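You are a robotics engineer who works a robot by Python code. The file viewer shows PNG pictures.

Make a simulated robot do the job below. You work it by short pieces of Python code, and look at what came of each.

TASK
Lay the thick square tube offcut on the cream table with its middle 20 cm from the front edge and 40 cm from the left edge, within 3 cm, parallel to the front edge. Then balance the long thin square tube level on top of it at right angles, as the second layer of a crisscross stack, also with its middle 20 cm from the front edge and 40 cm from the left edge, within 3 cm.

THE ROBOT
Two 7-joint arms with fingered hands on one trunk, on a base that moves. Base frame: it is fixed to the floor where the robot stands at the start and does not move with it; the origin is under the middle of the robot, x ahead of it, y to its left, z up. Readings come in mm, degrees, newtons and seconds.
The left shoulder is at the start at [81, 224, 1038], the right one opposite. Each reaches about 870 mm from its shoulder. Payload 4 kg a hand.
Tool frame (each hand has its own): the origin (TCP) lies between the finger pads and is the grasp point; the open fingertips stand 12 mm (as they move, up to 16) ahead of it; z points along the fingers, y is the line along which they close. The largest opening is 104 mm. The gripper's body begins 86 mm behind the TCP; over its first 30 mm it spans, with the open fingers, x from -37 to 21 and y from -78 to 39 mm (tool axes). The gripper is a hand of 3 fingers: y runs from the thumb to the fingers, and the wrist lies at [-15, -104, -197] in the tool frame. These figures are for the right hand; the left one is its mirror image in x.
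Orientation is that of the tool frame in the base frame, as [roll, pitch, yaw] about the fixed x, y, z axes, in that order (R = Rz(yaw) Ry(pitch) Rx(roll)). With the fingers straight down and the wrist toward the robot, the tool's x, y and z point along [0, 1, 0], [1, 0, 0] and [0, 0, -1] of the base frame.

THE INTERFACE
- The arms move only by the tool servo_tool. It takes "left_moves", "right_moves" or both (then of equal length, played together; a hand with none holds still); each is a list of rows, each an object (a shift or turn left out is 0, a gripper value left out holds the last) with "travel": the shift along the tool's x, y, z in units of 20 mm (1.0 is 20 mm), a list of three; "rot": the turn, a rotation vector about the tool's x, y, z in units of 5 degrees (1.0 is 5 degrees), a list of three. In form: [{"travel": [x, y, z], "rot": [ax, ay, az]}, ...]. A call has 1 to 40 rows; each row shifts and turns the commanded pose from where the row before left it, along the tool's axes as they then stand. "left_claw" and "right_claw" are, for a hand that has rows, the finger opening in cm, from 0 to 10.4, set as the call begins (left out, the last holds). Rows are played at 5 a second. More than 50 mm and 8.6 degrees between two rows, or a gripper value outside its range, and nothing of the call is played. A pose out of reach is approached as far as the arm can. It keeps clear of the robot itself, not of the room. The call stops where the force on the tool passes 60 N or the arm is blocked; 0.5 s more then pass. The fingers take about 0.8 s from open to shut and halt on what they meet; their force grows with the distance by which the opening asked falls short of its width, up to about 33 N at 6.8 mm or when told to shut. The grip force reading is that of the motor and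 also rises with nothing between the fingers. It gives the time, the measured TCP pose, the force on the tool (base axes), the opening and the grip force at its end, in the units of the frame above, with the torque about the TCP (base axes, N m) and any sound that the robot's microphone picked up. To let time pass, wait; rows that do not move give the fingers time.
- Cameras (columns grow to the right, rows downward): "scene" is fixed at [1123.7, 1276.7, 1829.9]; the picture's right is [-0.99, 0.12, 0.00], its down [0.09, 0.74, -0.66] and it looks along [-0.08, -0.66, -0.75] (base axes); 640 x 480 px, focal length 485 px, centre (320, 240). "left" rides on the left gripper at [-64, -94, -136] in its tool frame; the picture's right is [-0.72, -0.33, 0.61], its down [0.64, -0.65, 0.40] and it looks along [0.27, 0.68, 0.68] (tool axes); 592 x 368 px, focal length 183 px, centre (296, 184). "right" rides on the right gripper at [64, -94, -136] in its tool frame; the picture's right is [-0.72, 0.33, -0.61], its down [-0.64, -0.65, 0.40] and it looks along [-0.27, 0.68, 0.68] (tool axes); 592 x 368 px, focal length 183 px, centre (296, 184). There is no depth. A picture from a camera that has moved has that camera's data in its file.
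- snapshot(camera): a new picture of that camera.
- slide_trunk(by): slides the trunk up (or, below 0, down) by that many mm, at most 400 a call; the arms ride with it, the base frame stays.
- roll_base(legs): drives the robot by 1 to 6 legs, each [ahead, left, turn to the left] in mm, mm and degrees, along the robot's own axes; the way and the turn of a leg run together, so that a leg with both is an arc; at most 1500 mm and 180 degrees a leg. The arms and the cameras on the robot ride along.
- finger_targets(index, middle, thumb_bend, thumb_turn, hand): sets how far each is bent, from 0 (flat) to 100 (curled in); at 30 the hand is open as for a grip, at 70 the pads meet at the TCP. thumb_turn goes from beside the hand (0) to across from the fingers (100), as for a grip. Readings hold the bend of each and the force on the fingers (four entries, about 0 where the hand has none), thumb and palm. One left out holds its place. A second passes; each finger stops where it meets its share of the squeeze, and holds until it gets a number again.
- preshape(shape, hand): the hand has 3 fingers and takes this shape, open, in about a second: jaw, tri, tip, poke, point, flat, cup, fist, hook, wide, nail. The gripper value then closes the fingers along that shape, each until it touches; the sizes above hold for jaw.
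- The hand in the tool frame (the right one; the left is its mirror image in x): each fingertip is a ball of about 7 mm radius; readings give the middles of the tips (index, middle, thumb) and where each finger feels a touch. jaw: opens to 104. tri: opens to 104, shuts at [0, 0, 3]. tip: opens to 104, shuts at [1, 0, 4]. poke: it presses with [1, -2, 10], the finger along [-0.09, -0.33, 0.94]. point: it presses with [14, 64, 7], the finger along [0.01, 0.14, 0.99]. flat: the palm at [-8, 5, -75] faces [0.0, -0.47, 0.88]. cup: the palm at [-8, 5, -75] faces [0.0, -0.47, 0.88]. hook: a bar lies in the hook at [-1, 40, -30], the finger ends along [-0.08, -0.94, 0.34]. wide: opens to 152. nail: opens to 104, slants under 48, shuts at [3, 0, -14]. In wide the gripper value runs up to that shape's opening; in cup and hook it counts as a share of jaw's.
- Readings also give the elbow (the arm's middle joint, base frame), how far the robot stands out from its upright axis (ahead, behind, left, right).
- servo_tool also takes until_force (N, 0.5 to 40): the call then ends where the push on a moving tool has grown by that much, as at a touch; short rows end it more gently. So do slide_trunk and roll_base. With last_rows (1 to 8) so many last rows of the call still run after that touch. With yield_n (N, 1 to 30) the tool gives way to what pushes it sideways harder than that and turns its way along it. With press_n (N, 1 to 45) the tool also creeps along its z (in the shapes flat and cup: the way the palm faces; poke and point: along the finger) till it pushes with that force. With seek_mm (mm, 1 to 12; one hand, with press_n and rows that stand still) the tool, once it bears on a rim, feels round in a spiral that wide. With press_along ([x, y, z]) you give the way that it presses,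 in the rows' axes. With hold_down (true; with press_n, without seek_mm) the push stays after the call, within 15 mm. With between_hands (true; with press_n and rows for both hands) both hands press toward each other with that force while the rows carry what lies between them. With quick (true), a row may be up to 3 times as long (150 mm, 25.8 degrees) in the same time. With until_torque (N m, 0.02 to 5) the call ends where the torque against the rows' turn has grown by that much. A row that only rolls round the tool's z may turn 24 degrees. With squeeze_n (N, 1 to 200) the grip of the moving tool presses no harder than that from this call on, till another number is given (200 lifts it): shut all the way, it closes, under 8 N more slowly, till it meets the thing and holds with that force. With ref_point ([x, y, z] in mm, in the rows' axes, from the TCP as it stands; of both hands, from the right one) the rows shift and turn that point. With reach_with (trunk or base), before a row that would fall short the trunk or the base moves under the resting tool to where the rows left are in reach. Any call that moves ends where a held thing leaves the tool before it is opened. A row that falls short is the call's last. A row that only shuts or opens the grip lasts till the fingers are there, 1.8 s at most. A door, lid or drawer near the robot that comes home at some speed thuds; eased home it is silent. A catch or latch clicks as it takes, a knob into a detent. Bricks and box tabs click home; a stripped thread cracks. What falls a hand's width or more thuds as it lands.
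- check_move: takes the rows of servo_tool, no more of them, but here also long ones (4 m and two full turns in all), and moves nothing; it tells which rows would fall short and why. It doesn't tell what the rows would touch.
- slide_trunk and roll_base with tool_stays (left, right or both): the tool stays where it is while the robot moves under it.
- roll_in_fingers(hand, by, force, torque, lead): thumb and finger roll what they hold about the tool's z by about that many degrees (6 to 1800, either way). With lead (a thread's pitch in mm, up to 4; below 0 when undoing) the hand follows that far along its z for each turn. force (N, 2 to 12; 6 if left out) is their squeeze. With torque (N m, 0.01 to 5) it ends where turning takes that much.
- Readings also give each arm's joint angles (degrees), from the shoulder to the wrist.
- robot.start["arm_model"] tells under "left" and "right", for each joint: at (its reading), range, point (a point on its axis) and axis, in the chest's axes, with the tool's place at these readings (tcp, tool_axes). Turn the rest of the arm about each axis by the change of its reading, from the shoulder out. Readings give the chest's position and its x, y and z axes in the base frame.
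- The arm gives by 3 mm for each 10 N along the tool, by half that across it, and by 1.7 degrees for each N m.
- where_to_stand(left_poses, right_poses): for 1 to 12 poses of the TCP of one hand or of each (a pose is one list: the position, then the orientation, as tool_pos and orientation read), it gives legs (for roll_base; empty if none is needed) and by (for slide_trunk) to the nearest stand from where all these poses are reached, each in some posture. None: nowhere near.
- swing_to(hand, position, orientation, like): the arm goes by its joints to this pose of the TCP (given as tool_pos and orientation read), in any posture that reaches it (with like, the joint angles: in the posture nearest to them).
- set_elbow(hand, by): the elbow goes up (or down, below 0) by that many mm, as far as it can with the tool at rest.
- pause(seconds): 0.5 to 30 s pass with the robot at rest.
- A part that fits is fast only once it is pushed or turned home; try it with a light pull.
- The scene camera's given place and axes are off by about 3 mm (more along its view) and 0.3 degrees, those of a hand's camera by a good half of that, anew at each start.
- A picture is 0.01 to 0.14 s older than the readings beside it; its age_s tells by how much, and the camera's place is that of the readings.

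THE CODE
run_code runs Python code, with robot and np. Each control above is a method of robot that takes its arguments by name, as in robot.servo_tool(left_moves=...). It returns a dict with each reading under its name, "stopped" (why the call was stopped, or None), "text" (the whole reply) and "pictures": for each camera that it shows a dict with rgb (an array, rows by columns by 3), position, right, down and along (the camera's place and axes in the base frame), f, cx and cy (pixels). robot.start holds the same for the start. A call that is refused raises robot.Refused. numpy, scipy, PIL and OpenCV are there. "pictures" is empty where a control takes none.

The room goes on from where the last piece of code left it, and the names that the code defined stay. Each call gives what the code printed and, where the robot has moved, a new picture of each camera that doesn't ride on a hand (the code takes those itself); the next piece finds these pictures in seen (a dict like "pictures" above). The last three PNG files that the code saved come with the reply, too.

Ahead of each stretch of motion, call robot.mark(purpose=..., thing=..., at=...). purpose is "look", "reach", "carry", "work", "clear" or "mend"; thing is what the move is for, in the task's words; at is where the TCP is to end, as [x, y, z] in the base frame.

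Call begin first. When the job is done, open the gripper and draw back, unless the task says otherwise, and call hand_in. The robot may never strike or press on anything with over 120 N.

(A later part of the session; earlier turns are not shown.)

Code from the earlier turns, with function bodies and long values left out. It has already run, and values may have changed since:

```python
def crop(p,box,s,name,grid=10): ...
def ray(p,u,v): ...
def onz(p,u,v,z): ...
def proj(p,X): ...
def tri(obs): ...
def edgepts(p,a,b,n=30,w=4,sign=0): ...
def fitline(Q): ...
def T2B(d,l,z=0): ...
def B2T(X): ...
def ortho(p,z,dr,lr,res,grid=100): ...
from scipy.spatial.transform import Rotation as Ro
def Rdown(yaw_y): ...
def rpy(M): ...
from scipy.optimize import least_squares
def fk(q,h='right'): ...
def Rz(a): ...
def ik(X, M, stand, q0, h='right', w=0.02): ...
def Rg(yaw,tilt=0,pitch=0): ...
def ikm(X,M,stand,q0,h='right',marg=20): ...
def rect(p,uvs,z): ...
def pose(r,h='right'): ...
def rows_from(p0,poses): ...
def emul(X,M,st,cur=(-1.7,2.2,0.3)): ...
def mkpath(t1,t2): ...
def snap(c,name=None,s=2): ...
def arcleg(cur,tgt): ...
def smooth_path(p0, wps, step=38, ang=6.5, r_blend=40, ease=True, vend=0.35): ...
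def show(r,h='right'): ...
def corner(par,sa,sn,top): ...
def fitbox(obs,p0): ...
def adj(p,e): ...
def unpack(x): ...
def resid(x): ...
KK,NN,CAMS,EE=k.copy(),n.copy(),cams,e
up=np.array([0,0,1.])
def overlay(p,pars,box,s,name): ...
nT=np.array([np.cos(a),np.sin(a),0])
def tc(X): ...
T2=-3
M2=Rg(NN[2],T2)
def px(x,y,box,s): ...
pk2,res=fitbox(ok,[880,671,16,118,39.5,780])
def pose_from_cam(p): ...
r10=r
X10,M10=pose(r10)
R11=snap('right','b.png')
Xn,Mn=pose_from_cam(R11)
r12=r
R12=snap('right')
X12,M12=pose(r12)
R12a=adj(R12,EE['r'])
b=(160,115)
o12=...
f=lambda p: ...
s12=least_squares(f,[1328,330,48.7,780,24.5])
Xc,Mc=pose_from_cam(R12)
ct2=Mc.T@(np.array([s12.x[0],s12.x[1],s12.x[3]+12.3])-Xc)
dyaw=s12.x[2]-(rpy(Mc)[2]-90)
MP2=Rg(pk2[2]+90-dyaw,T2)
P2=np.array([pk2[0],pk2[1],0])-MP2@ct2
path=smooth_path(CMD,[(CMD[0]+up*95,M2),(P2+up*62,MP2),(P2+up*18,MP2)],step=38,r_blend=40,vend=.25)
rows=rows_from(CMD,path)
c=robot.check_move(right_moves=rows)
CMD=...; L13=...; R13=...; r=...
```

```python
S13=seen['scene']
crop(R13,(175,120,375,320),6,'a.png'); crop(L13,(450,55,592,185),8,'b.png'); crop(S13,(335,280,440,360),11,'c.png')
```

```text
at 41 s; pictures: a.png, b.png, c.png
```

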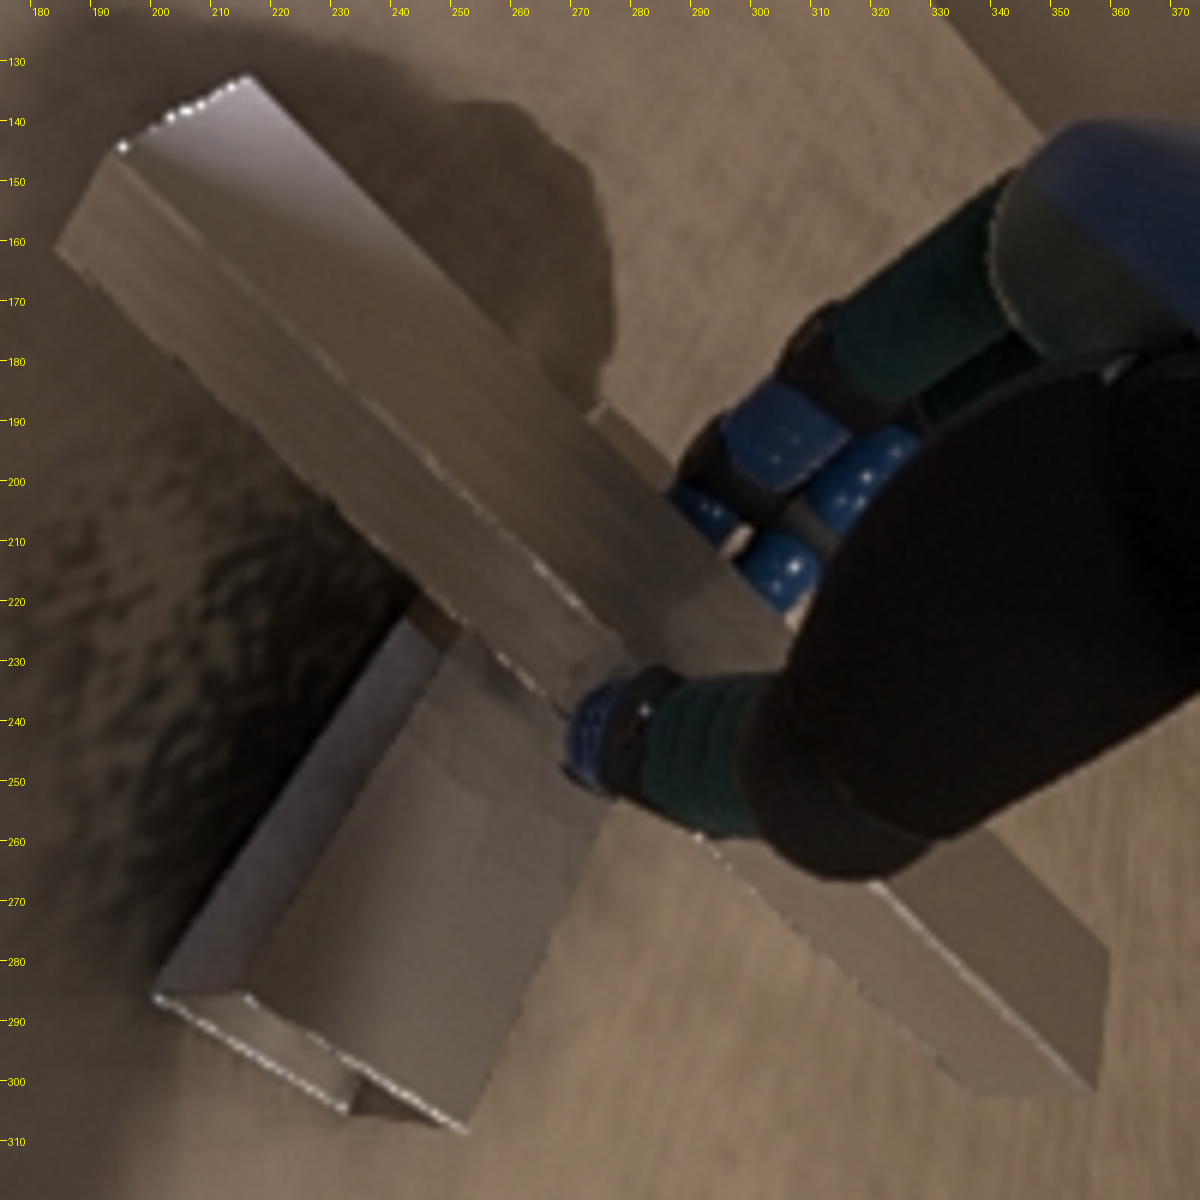

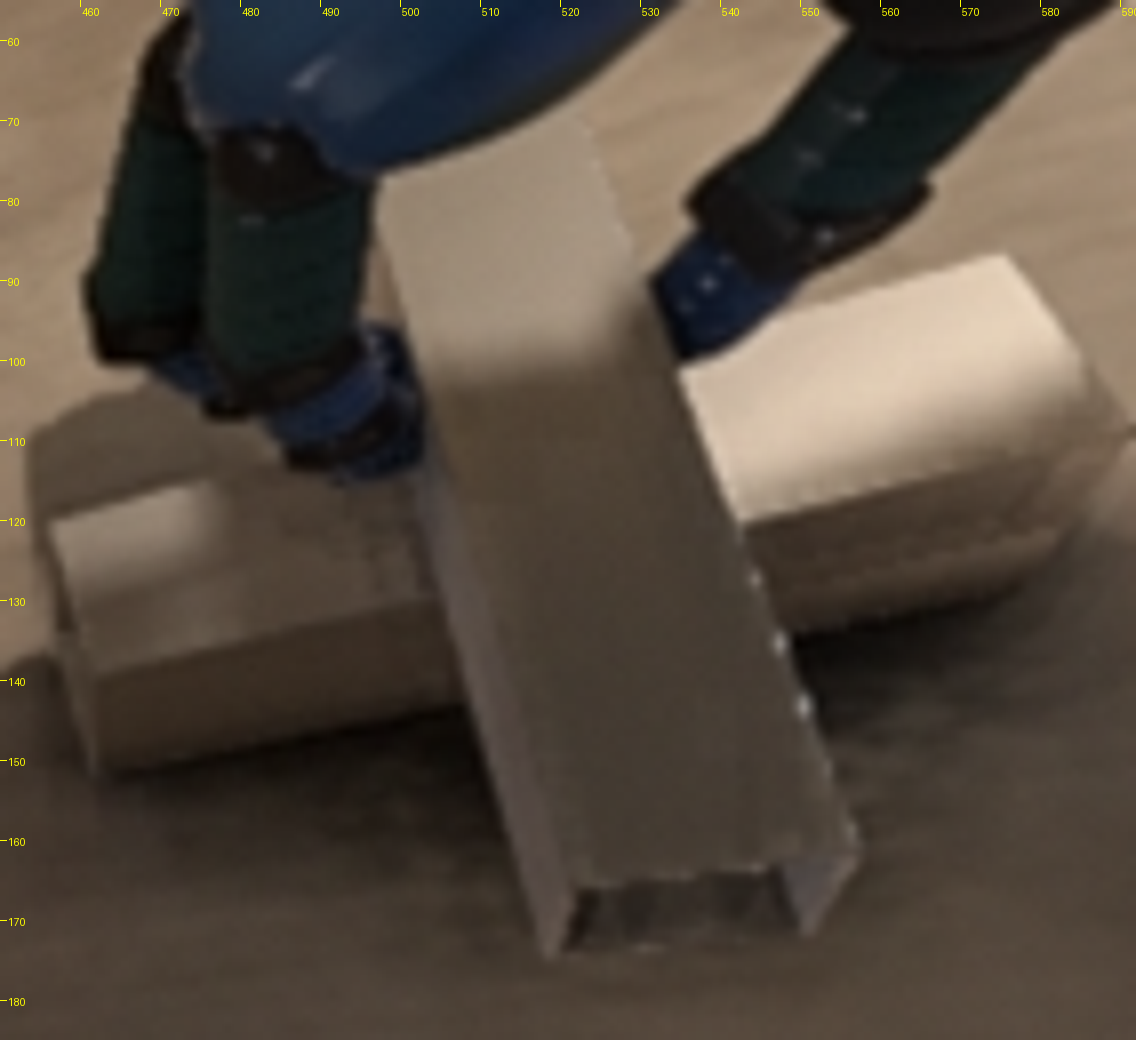

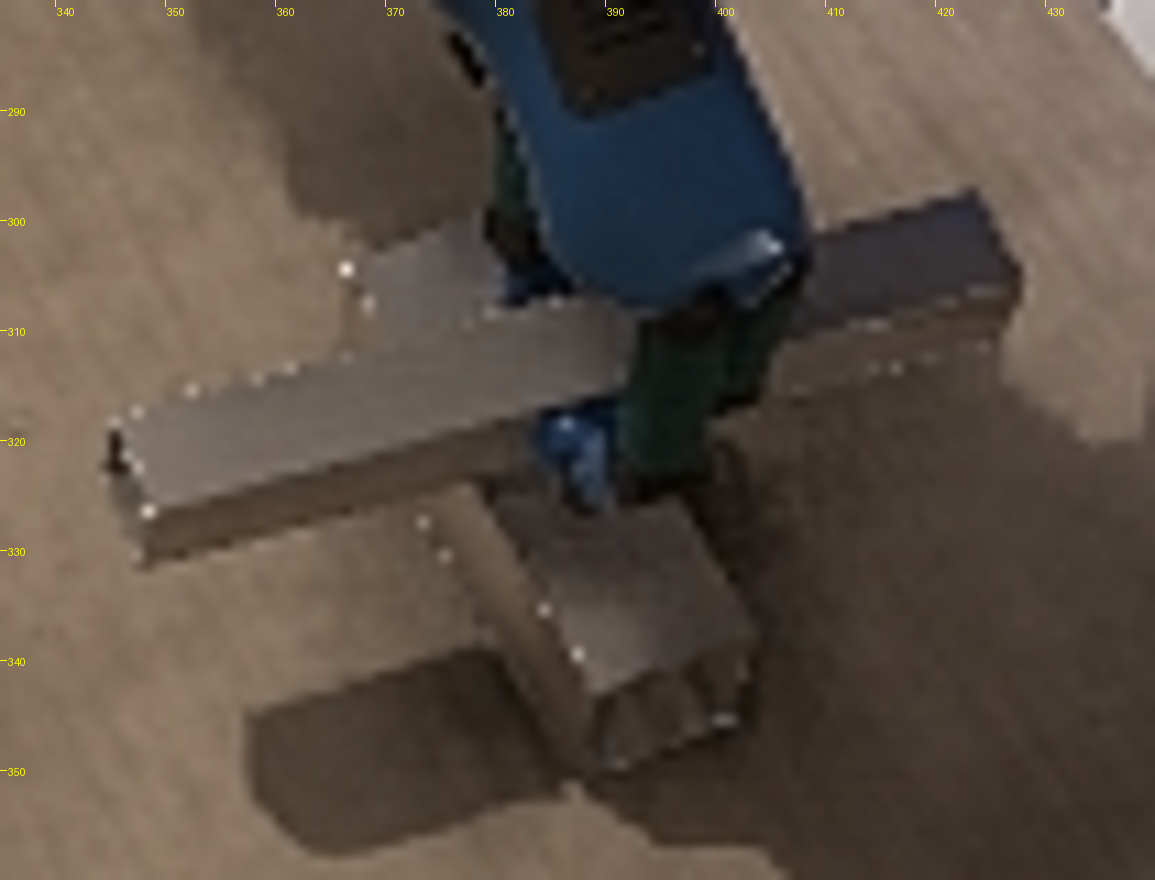

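```python
R13a=adj(R13,EE['r']);L13a=adj(L13,EE['l']);S13a=adj(S13,EE['s'])
def frame6(p):
    a=np.radians(p[3]); n=np.array([np.cos(a),np.sin(a),0]); ax=np.array([np.sin(a),-np.cos(a),0])
    return np.column_stack([ax,n,up])@Ro.from_euler('xy',[p[4],p[5]],degrees=True).as_matrix()
def corner6(p,Ln,W,sa,sn,t): return np.array(p[:3])+frame6(p)@np.array([sa*Ln/2,sn*W/2,(t-.5)*W])
br=(175,120);bl=(450,55);bs=(335,280)
oR=[(R13a,-1,1,1,*px(250,73,br,6)),(R13a,-1,-1,1,*px(110,150,br,6)),(R13a,-1,-1,0,*px(52,252,br,6)),(R13a,1,1,1,*px(1112,953,br,6)),(R13a,1,-1,1,*px(1098,1095,br,6)),(R13a,1,-1,0,*px(975,1096,br,6))]
oL=[(L13a,-1,1,1,*px(572,890,bl,8)),(L13a,-1,-1,1,*px(863,856,bl,8)),(L13a,-1,1,0,*px(546,963,bl,8)),(L13a,-1,-1,0,*px(812,938,bl,8))]
oS=[(S13a,1,-1,1,*px(110,420,bs,11)),(S13a,1,1,1,*px(147,514,bs,11)),(S13a,1,1,0,*px(142,570,bs,11)),(S13a,-1,-1,1,*px(975,187,bs,11)),(S13a,-1,1,1,*px(1024,282,bs,11))]
def fit6(o,p0,Ln,W):
    f=lambda p:np.concatenate([proj(c,corner6(p,Ln,W,sa,sn,t))-[u,v] for c,sa,sn,t,u,v in o]); s=least_squares(f,p0); return s.x,np.sqrt((s.fun**2).mean())
for nm,o in(('R',oR),('LS',oL+oS),('all',oR+oL+oS)):
    p6,rms=fit6(o,[880,670,850,106,0,0],202.5,24.6); print(nm,p6,rms,B2T(p6))
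oK=[(R13a,1,-1,1,*px(243,993,br,6)),(R13a,1,1,1,*px(468,1135,br,6)),(R13a,1,-1,0,*px(151,997,br,6)),(R13a,1,1,0,*px(348,1114,br,6)),(R13a,-1,-1,1,*px(604,400,br,6))]
f=lambda p:np.concatenate([proj(c,corner([p[0],p[1],p[2],118,39.3,p[3]],sa,sn,t))-[u,v] for c,sa,sn,t,u,v in oK]); sk=least_squares(f,[880,670,16,780]); print('thick from R',sk.x,sk.fun,B2T(sk.x))
print('table corner from R',B2T(onz(R13a,270.7,48,780.5)),B2T(onz(R13a,0,133,780.5)))
```

```text
R [881.99 671.92 851.23 102.08  -2.99   0.33] 0.1475226399423557 [201.55 399.59]
LS [881.47 672.39 850.24 100.37  -2.54  -0.78] 0.16550042751552088 [201.18 398.99]
all [881.05 672.94 849.71 100.97  -2.53  -1.09] 0.5001702594626684 [200.92 398.35]
thick from R [882.08 669.73  16.36 781.32] [-0.52  0.33 -0.11 -0.3   0.01 -0.18  0.57  0.02  0.24  0.12] [201.03 401.71]
table corner from R [0.93 1.57] [  0.59 444.77]
at 41 s; pictures: none, as the robot has not moved
```

```python
pn6=np.array([881.6,672.2,850.5,101.3,-2.7,-0.3]); F0=frame6(pn6); F1=frame6([0,0,0,106.0,0,0]); dR=Ro.from_matrix(F1@F0.T).as_rotvec()
Cn=pn6[:3]; Cg=np.array([881.9,670.2,0])
path=[]
for fr,dz in [(.3,3.5),(.65,7),(.9,10),(1,13),(1,15),(1,17),(1,19),(1,21),(1,23)]:
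    Rr=Ro.from_rotvec(dR*fr).as_matrix(); C=Cn+fr*np.r_[(Cg-Cn)[:2],0]-up*dz
    path.append((C+Rr@(CMD[0]-Cn),Rr@CMD[1]))
rows=rows_from(CMD,path); c=robot.check_move(right_moves=rows); print(c['text'])
if 'every row is in reach' in c['text']:
    r=robot.servo_tool(right_moves=rows,until_force=3); r14=r; show(r)
    R14=snap('right'); L14=snap('left'); S14=snap('scene')
    crop(R14,(175,120,375,320),6,'a.png'); crop(L14,(450,55,592,185),8,'b.png'); crop(S14,(335,280,440,360),11,'c.png')
```

```text
every row is in reach
right fingertips at the last pose, as now bent (base frame): [[870.0, 684.0, 828.0], [886.0, 688.0, 830.0], [885.0, 653.0, 829.0]]
stopped: stopped in row 9 (right hand): the force on the tool changed by as much as was asked; the commanded pose now lies on the row's line, as far along as the tool got
  tool_pos [877.0, 676.6, 839.9]
  orientation [177.3, 2.8, -158.8]
  force [0.1, -0.2, -1.3]
  ft_torque [-0.03, 0.04, 0.01]
  width 10.7
  finger_force 21.7
  finger forces [11.4, 10.3, 0.0, 0.1, 21.7, 0.0]
  fingertips [[6.8, 9.4, 4.0], [-11.7, 8.9, 4.5], [-1.5, -25.0, 3.1]]
  joint angles [104.7, 39.7, -100.2, 102.9, -99.2, 30.0, -147.3]
  elbow [1079.2, 317.2, 1156.0]
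  chest [608.5, 209.6, 1033.9] ['right_touch: [[7.5, 5.0, 3.6], [-11.9, 3.9, 4.0], [-1.6, -19.5, 3.1]]']
at 43 s; pictures: scene, a.png, b.png, c.png
```

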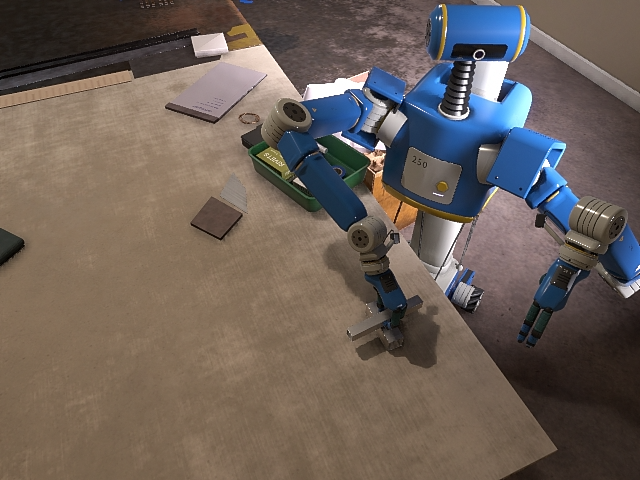

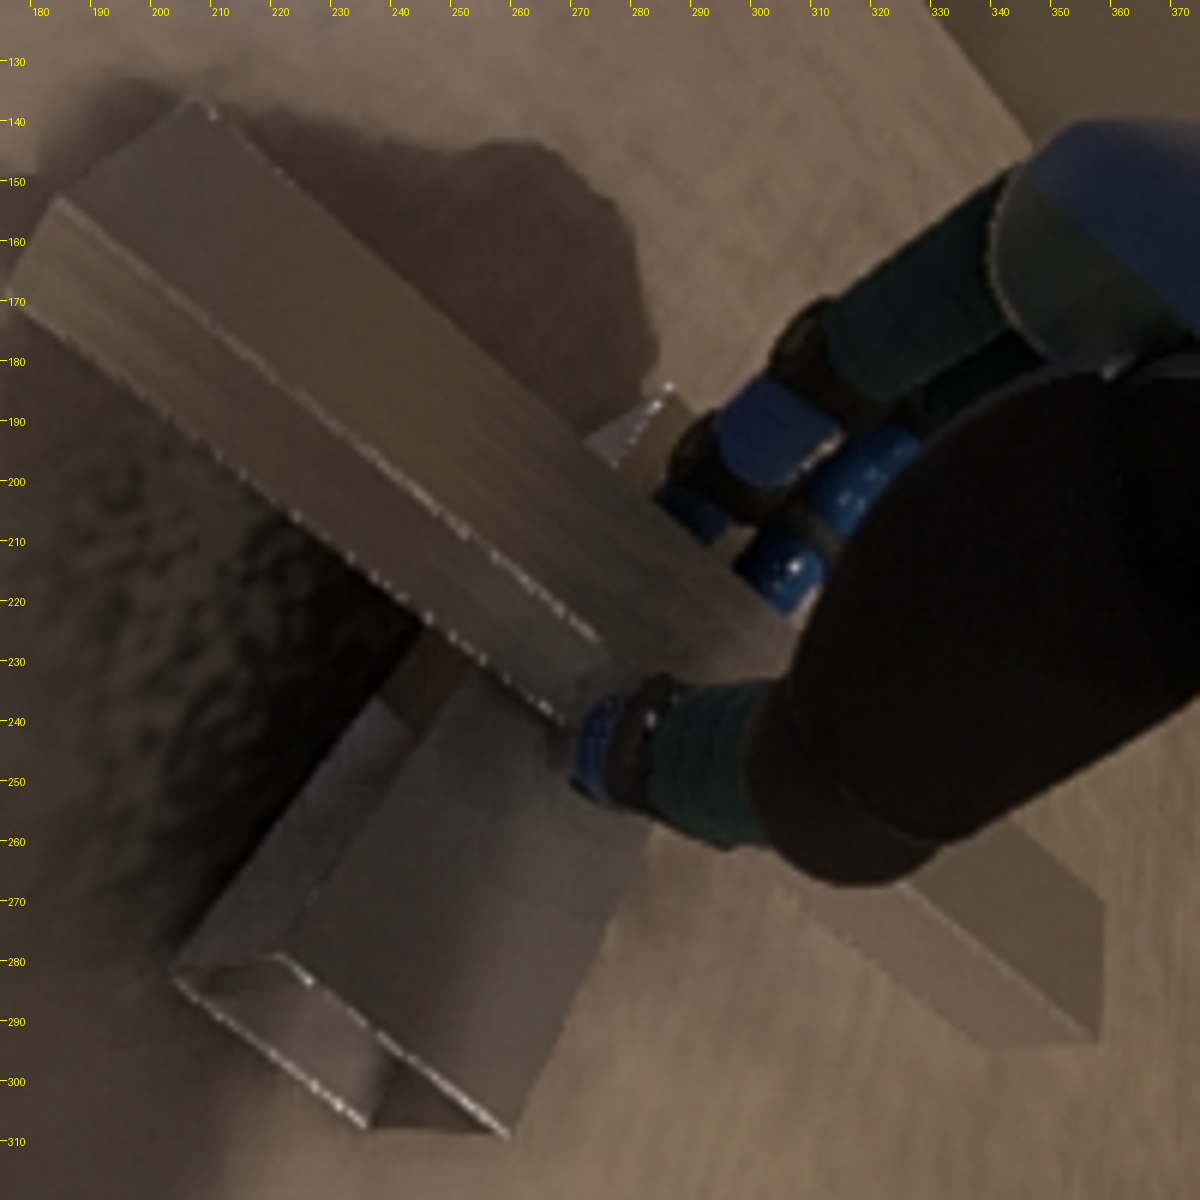

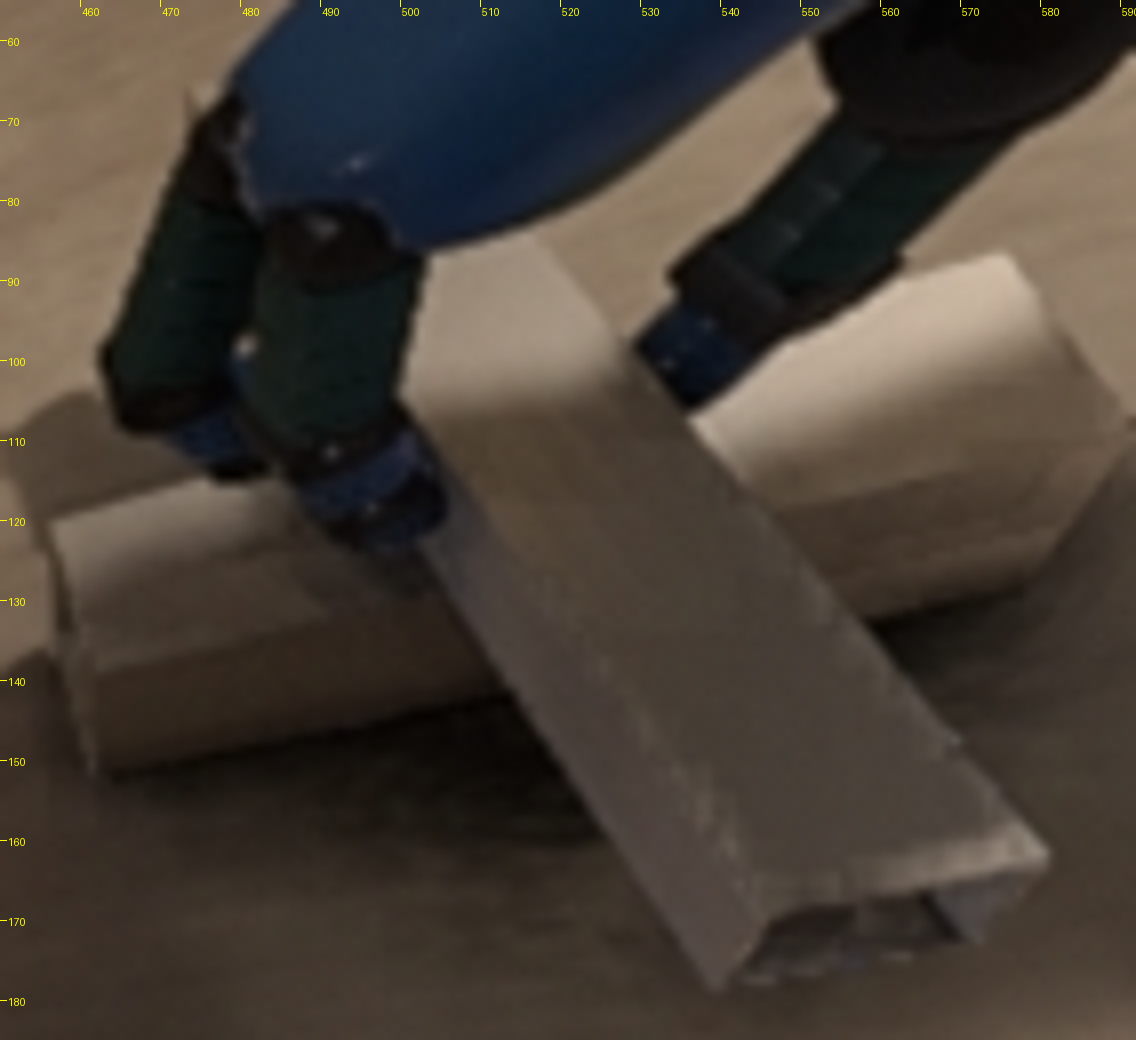

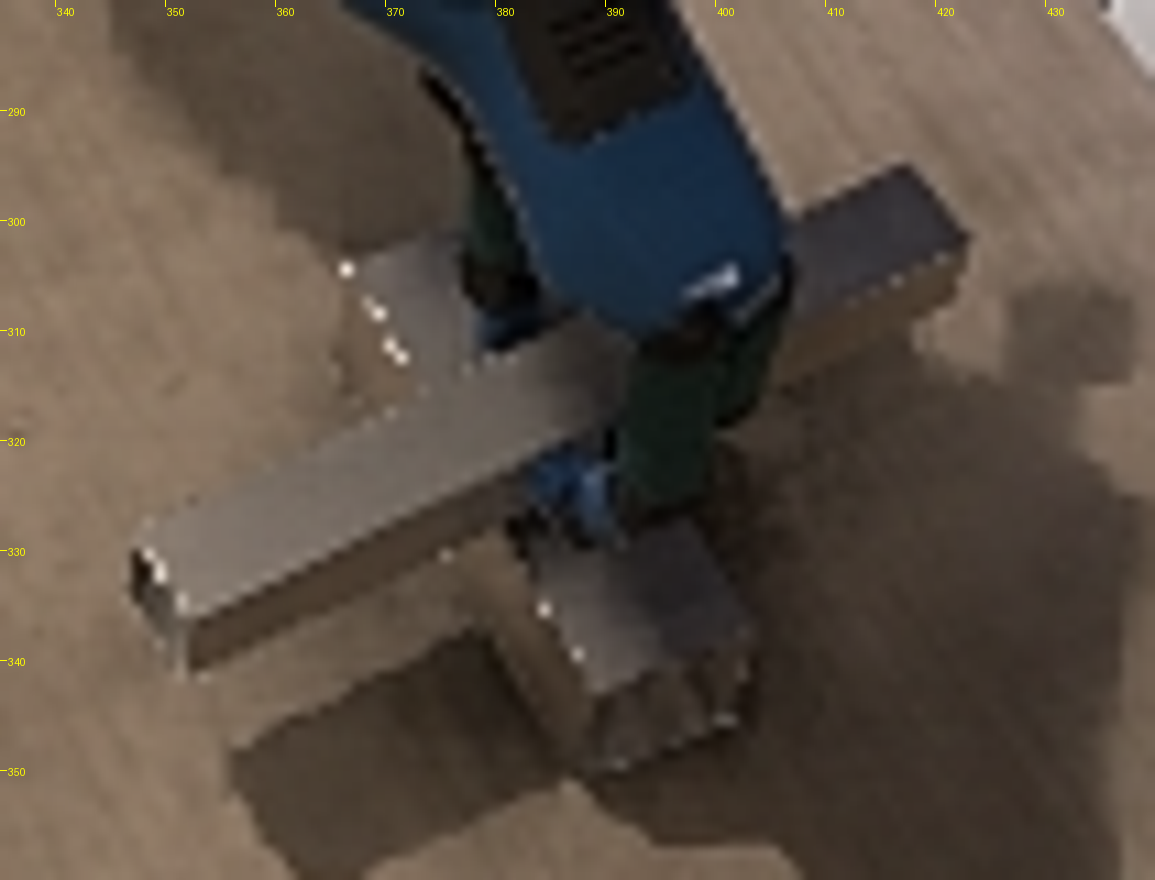

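```python
R14a=adj(R14,EE['r']);L14a=adj(L14,EE['l']);S14a=adj(S14,EE['s'])
oR=[(R14a,-1,1,1,*px(195,93,br,6)),(R14a,-1,-1,1,*px(55,195,br,6)),(R14a,-1,-1,0,*px(2,293,br,6)),(R14a,1,1,1,*px(1107,904,br,6)),(R14a,1,-1,1,*px(1099,1045,br,6)),(R14a,1,-1,0,*px(985,1046,br,6))]
oL=[(L14a,-1,1,1,*px(762,920,bl,8)),(L14a,-1,-1,1,*px(1052,858,bl,8)),(L14a,-1,1,0,*px(714,995,bl,8)),(L14a,-1,-1,0,*px(978,942,bl,8))]
oS=[(S14a,1,-1,1,*px(133,535,bs,11)),(S14a,1,1,1,*px(188,622,bs,11)),(S14a,1,1,0,*px(188,676,bs,11)),(S14a,-1,-1,1,*px(908,162,bs,11)),(S14a,-1,1,1,*px(972,240,bs,11))]
for nm,o in(('R',oR),('LS',oL+oS),('all',oR+oL+oS)):
    p6,rms=fit6(o,[880,670,850,106,0,0],202.5,24.6); print(nm,p6,rms,B2T(p6))
R14b=snap('right'); print(np.abs(R14b['rgb'].astype(int)-R14['rgb']).mean(), pose_from_cam(R14b)[0], rpy(pose_from_cam(R14b)[1])); crop(R14b,(165,120,375,320),5,'a.png')
print(robot.check_move(right_moves=[{'travel':[0,0,0]}])['text']); X14,M14=pose(r14); print([X14+M14@np.array(t) for t in r14['right_fingertips']])
```

```text
R [880.32 670.7  834.36 111.65   0.73   0.48] 0.17510917668847115 [199.61 400.3 ]
LS [881.59 672.5  834.99 111.1   -0.73  -0.32] 0.34157798593627353 [201.33 398.92]
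all [880.42 671.72 833.27 111.12   0.25  -0.01] 0.8564930023075502 [199.99 399.35]
1.387977991578535 [875.44 675.74 840.38] [np.float64(177.18506500733122), np.float64(2.833076773705894), np.float64(-158.7813740630279)]
every row is in reach
right fingertips at the last pose, as now bent (base frame): [[867.0, 682.0, 835.0], [885.0, 689.0, 836.0], [888.0, 653.0, 835.0]]
[array([867.37, 683.14, 836.02]), array([884.79, 689.38, 836.4 ]), array([887.57, 654.07, 835.7 ])]
at 43 s; pictures: scene, a.png
```

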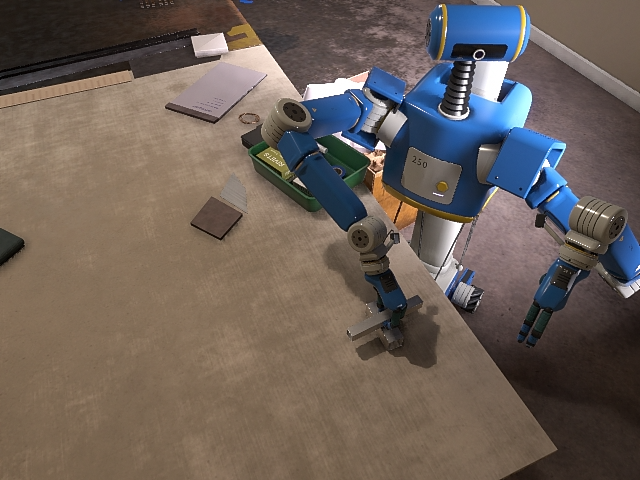

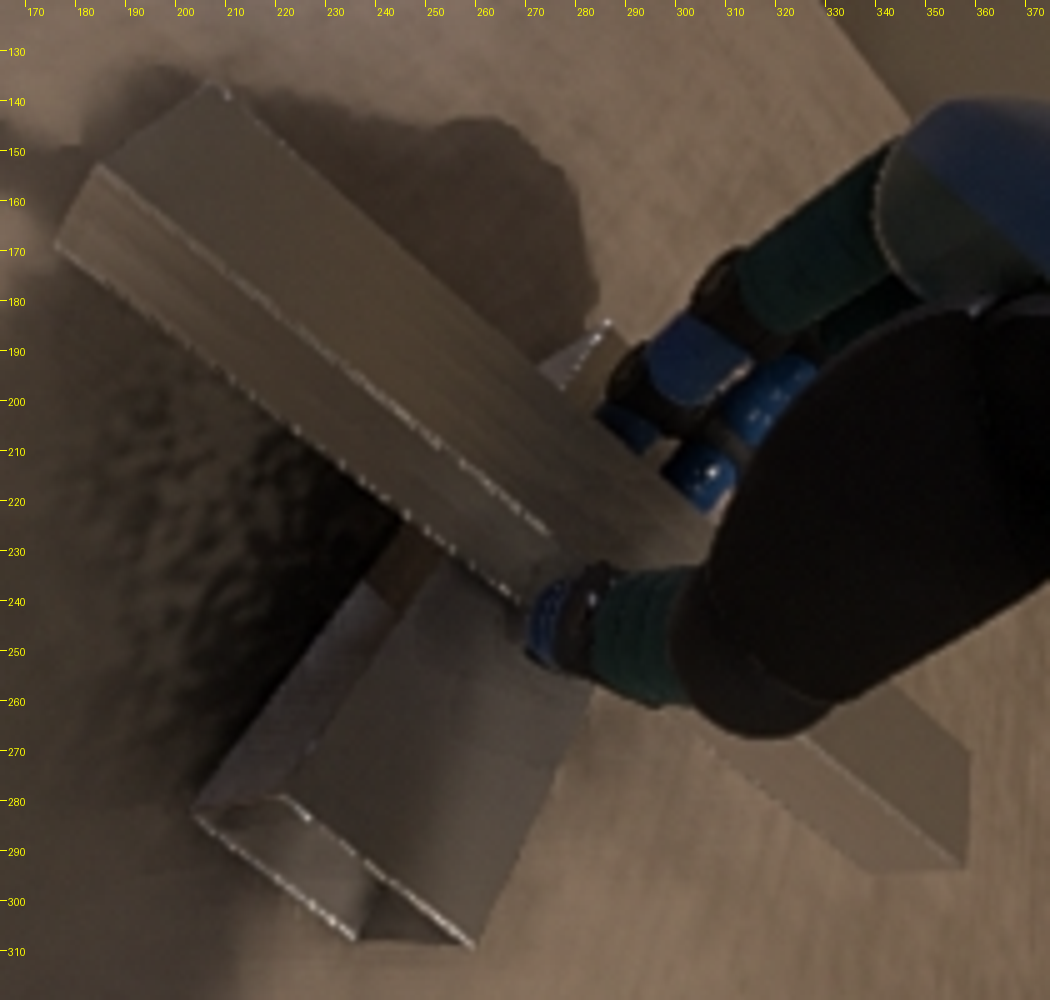

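```python
CMD=(X14+np.array([0,-0.7,-0.7]),M14)
Cn=np.array([880.8,671.5,834.5]); path=[]
for fr,dz in [(.35,0),(.75,.3),(1,.8),(1,1.8),(1,2.8)]:
    Rr=Rz(-5.1*fr); C=Cn+fr*np.array([0.8,-0.8,0])-up*dz
    path.append((C+Rr@(CMD[0]-Cn),Rr@CMD[1]))
r=robot.servo_tool(right_moves=rows_from(CMD,path),until_force=6); r15=r; CMD=path[-1]; show(r)
R15=snap('right'); L15=snap('left'); S15=snap('scene')
br=(165,120); crop(R15,(165,120,375,320),6,'a.png'); crop(L15,(450,55,592,185),8,'b.png'); crop(S15,(335,280,440,360),11,'c.png')
```

```text
stopped: None
  tool_pos [878.0, 675.6, 838.2]
  orientation [177.2, 2.8, -164.0]
  force [0.7, -0.8, 2.2]
  ft_torque [-0.09, 0.03, -0.01]
  width 10.7
  finger_force 22.1
  finger forces [15.1, 7.5, 0.0, 0.0, 22.7, 0.0]
  fingertips [[2.8, 8.9, 4.9], [-12.0, 8.1, 3.6], [0.1, -25.0, 2.9]]
  joint angles [105.1, 39.6, -100.3, 104.5, -106.1, 32.5, -136.3]
  elbow [1076.4, 316.1, 1157.9]
  chest [608.5, 209.3, 1034.0] ['right_touch: [[2.8, 5.4, 4.4], [-12.0, 2.9, 2.6], [-1.6, -21.3, 3.5]]']
at 44 s; pictures: scene, a.png, b.png, c.png
```

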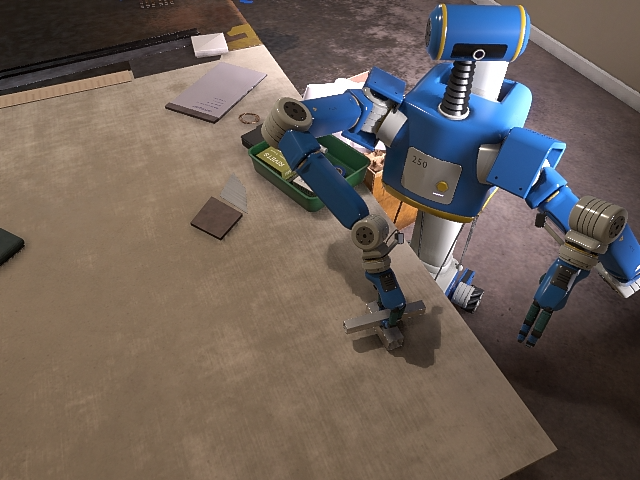

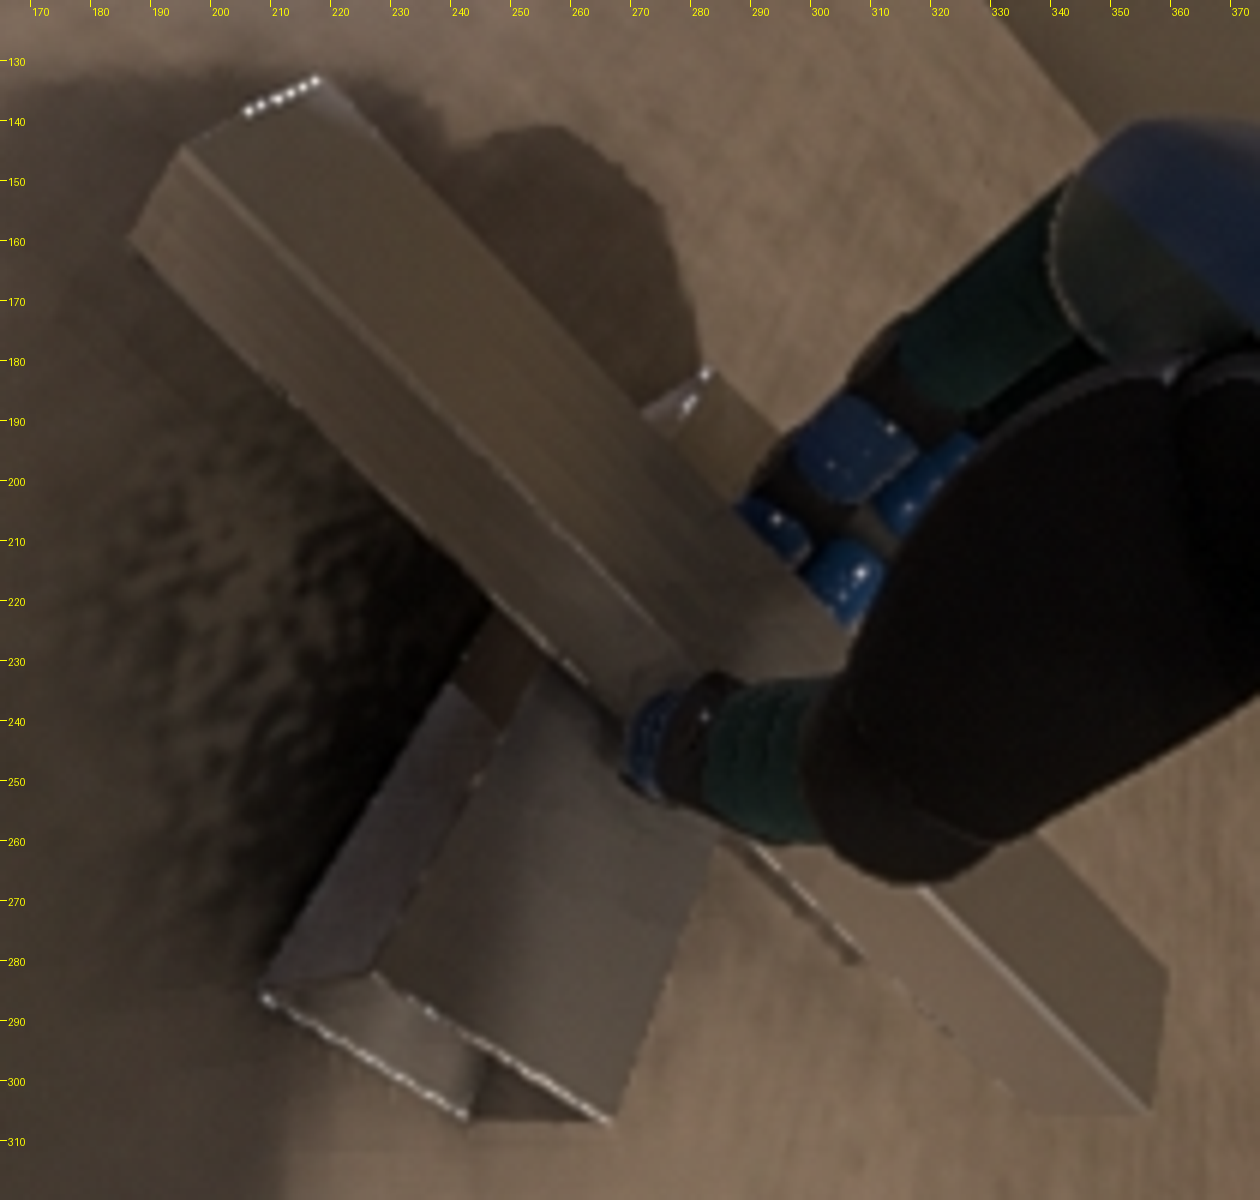

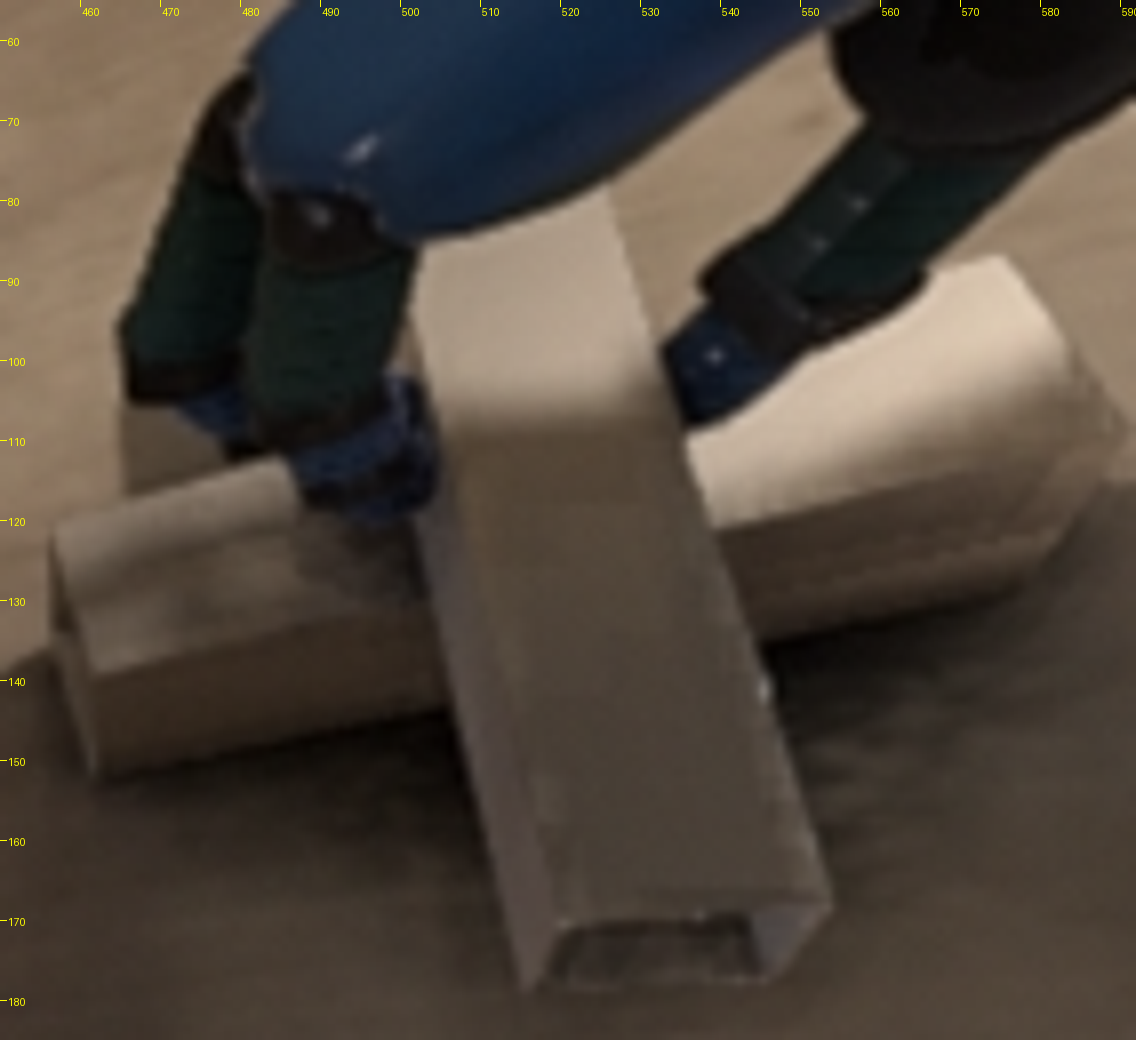

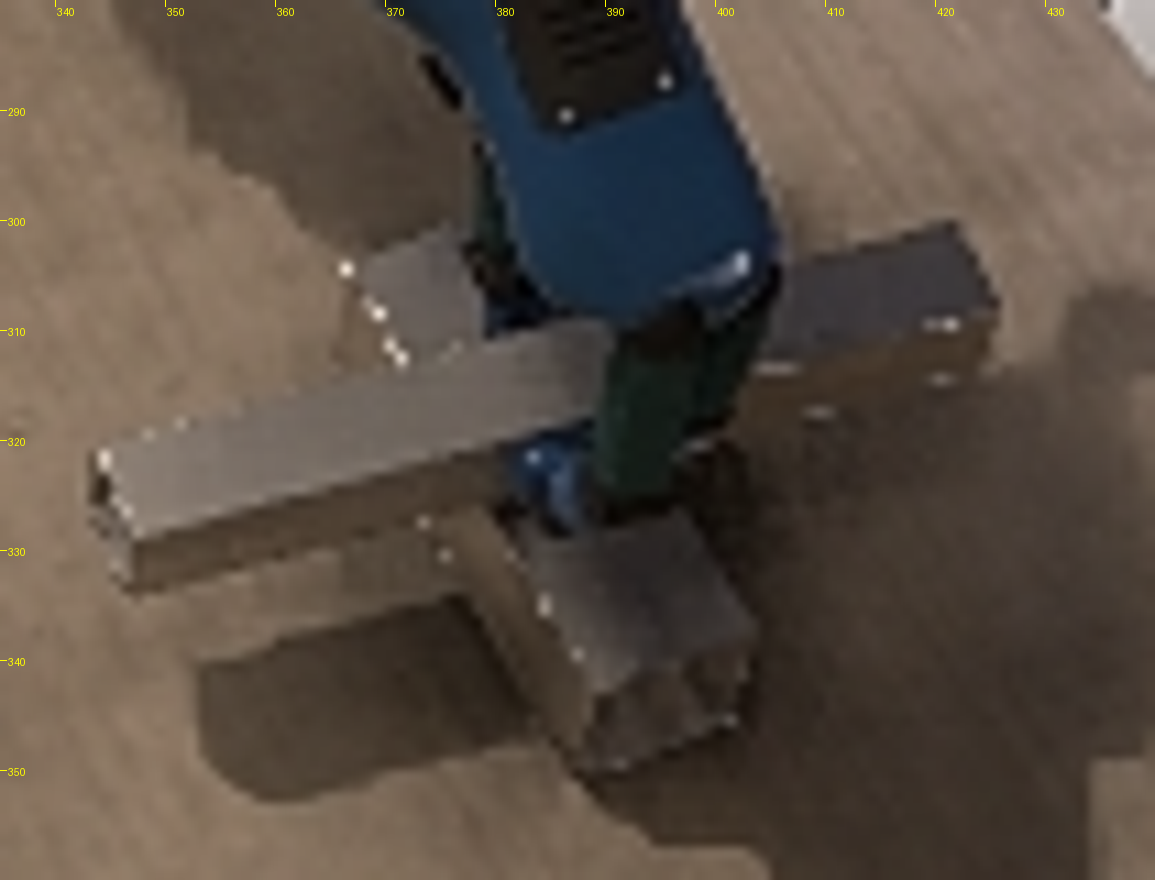

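```python
R15a=adj(R15,EE['r'])
oR=[(R15a,-1,1,1,*px(323,76,br,6)),(R15a,-1,-1,1,*px(182,146,br,6)),(R15a,-1,-1,0,*px(125,240,br,6)),(R15a,1,1,1,*px(1171,971,br,6)),(R15a,1,-1,1,*px(1152,1113,br,6)),(R15a,1,-1,0,*px(1028,1112,br,6))]
p6,rms=fit6(oR,[880,670,850,106,0,0],202.5,24.6); print(p6,rms,B2T(p6))
r=robot.servo_tool(right_moves=[{'travel':[0,0,0]}]*3,right_claw=0,squeeze_n=7); r16=r; show(r)
R16=snap('right'); L16=snap('left'); S16=snap('scene')
crop(R16,(165,120,375,320),6,'a.png'); crop(L16,(450,55,592,185),8,'b.png'); crop(S16,(335,280,440,360),11,'c.png')
```

```text
[881.82 668.86 831.97  99.7    0.62  -0.05] 0.2584494563098747 [200.54 402.48]
stopped: None
  tool_pos [877.6, 675.5, 838.2]
  orientation [177.1, 2.9, -164.0]
  force [0.1, 0.1, 3.4]
  ft_torque [-0.01, 0.02, -0.02]
  width 14.4
  finger_force 7.5
  finger forces [5.2, 4.8, 0.0, 0.0, 9.4, 0.0]
  fingertips [[5.3, 8.8, 4.4], [-12.0, 8.1, 3.6], [0.0, -26.5, 3.3]]
  joint angles [105.1, 39.5, -100.2, 104.5, -106.2, 32.6, -136.2]
  elbow [1076.4, 316.1, 1157.9]
  chest [608.4, 208.4, 1033.6] ['right_touch: [[7.5, 3.6, 4.3], [-11.6, 4.6, 4.4], [-0.9, -20.6, 3.1]]']
at 45 s; pictures: scene, a.png, b.png, c.png
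```

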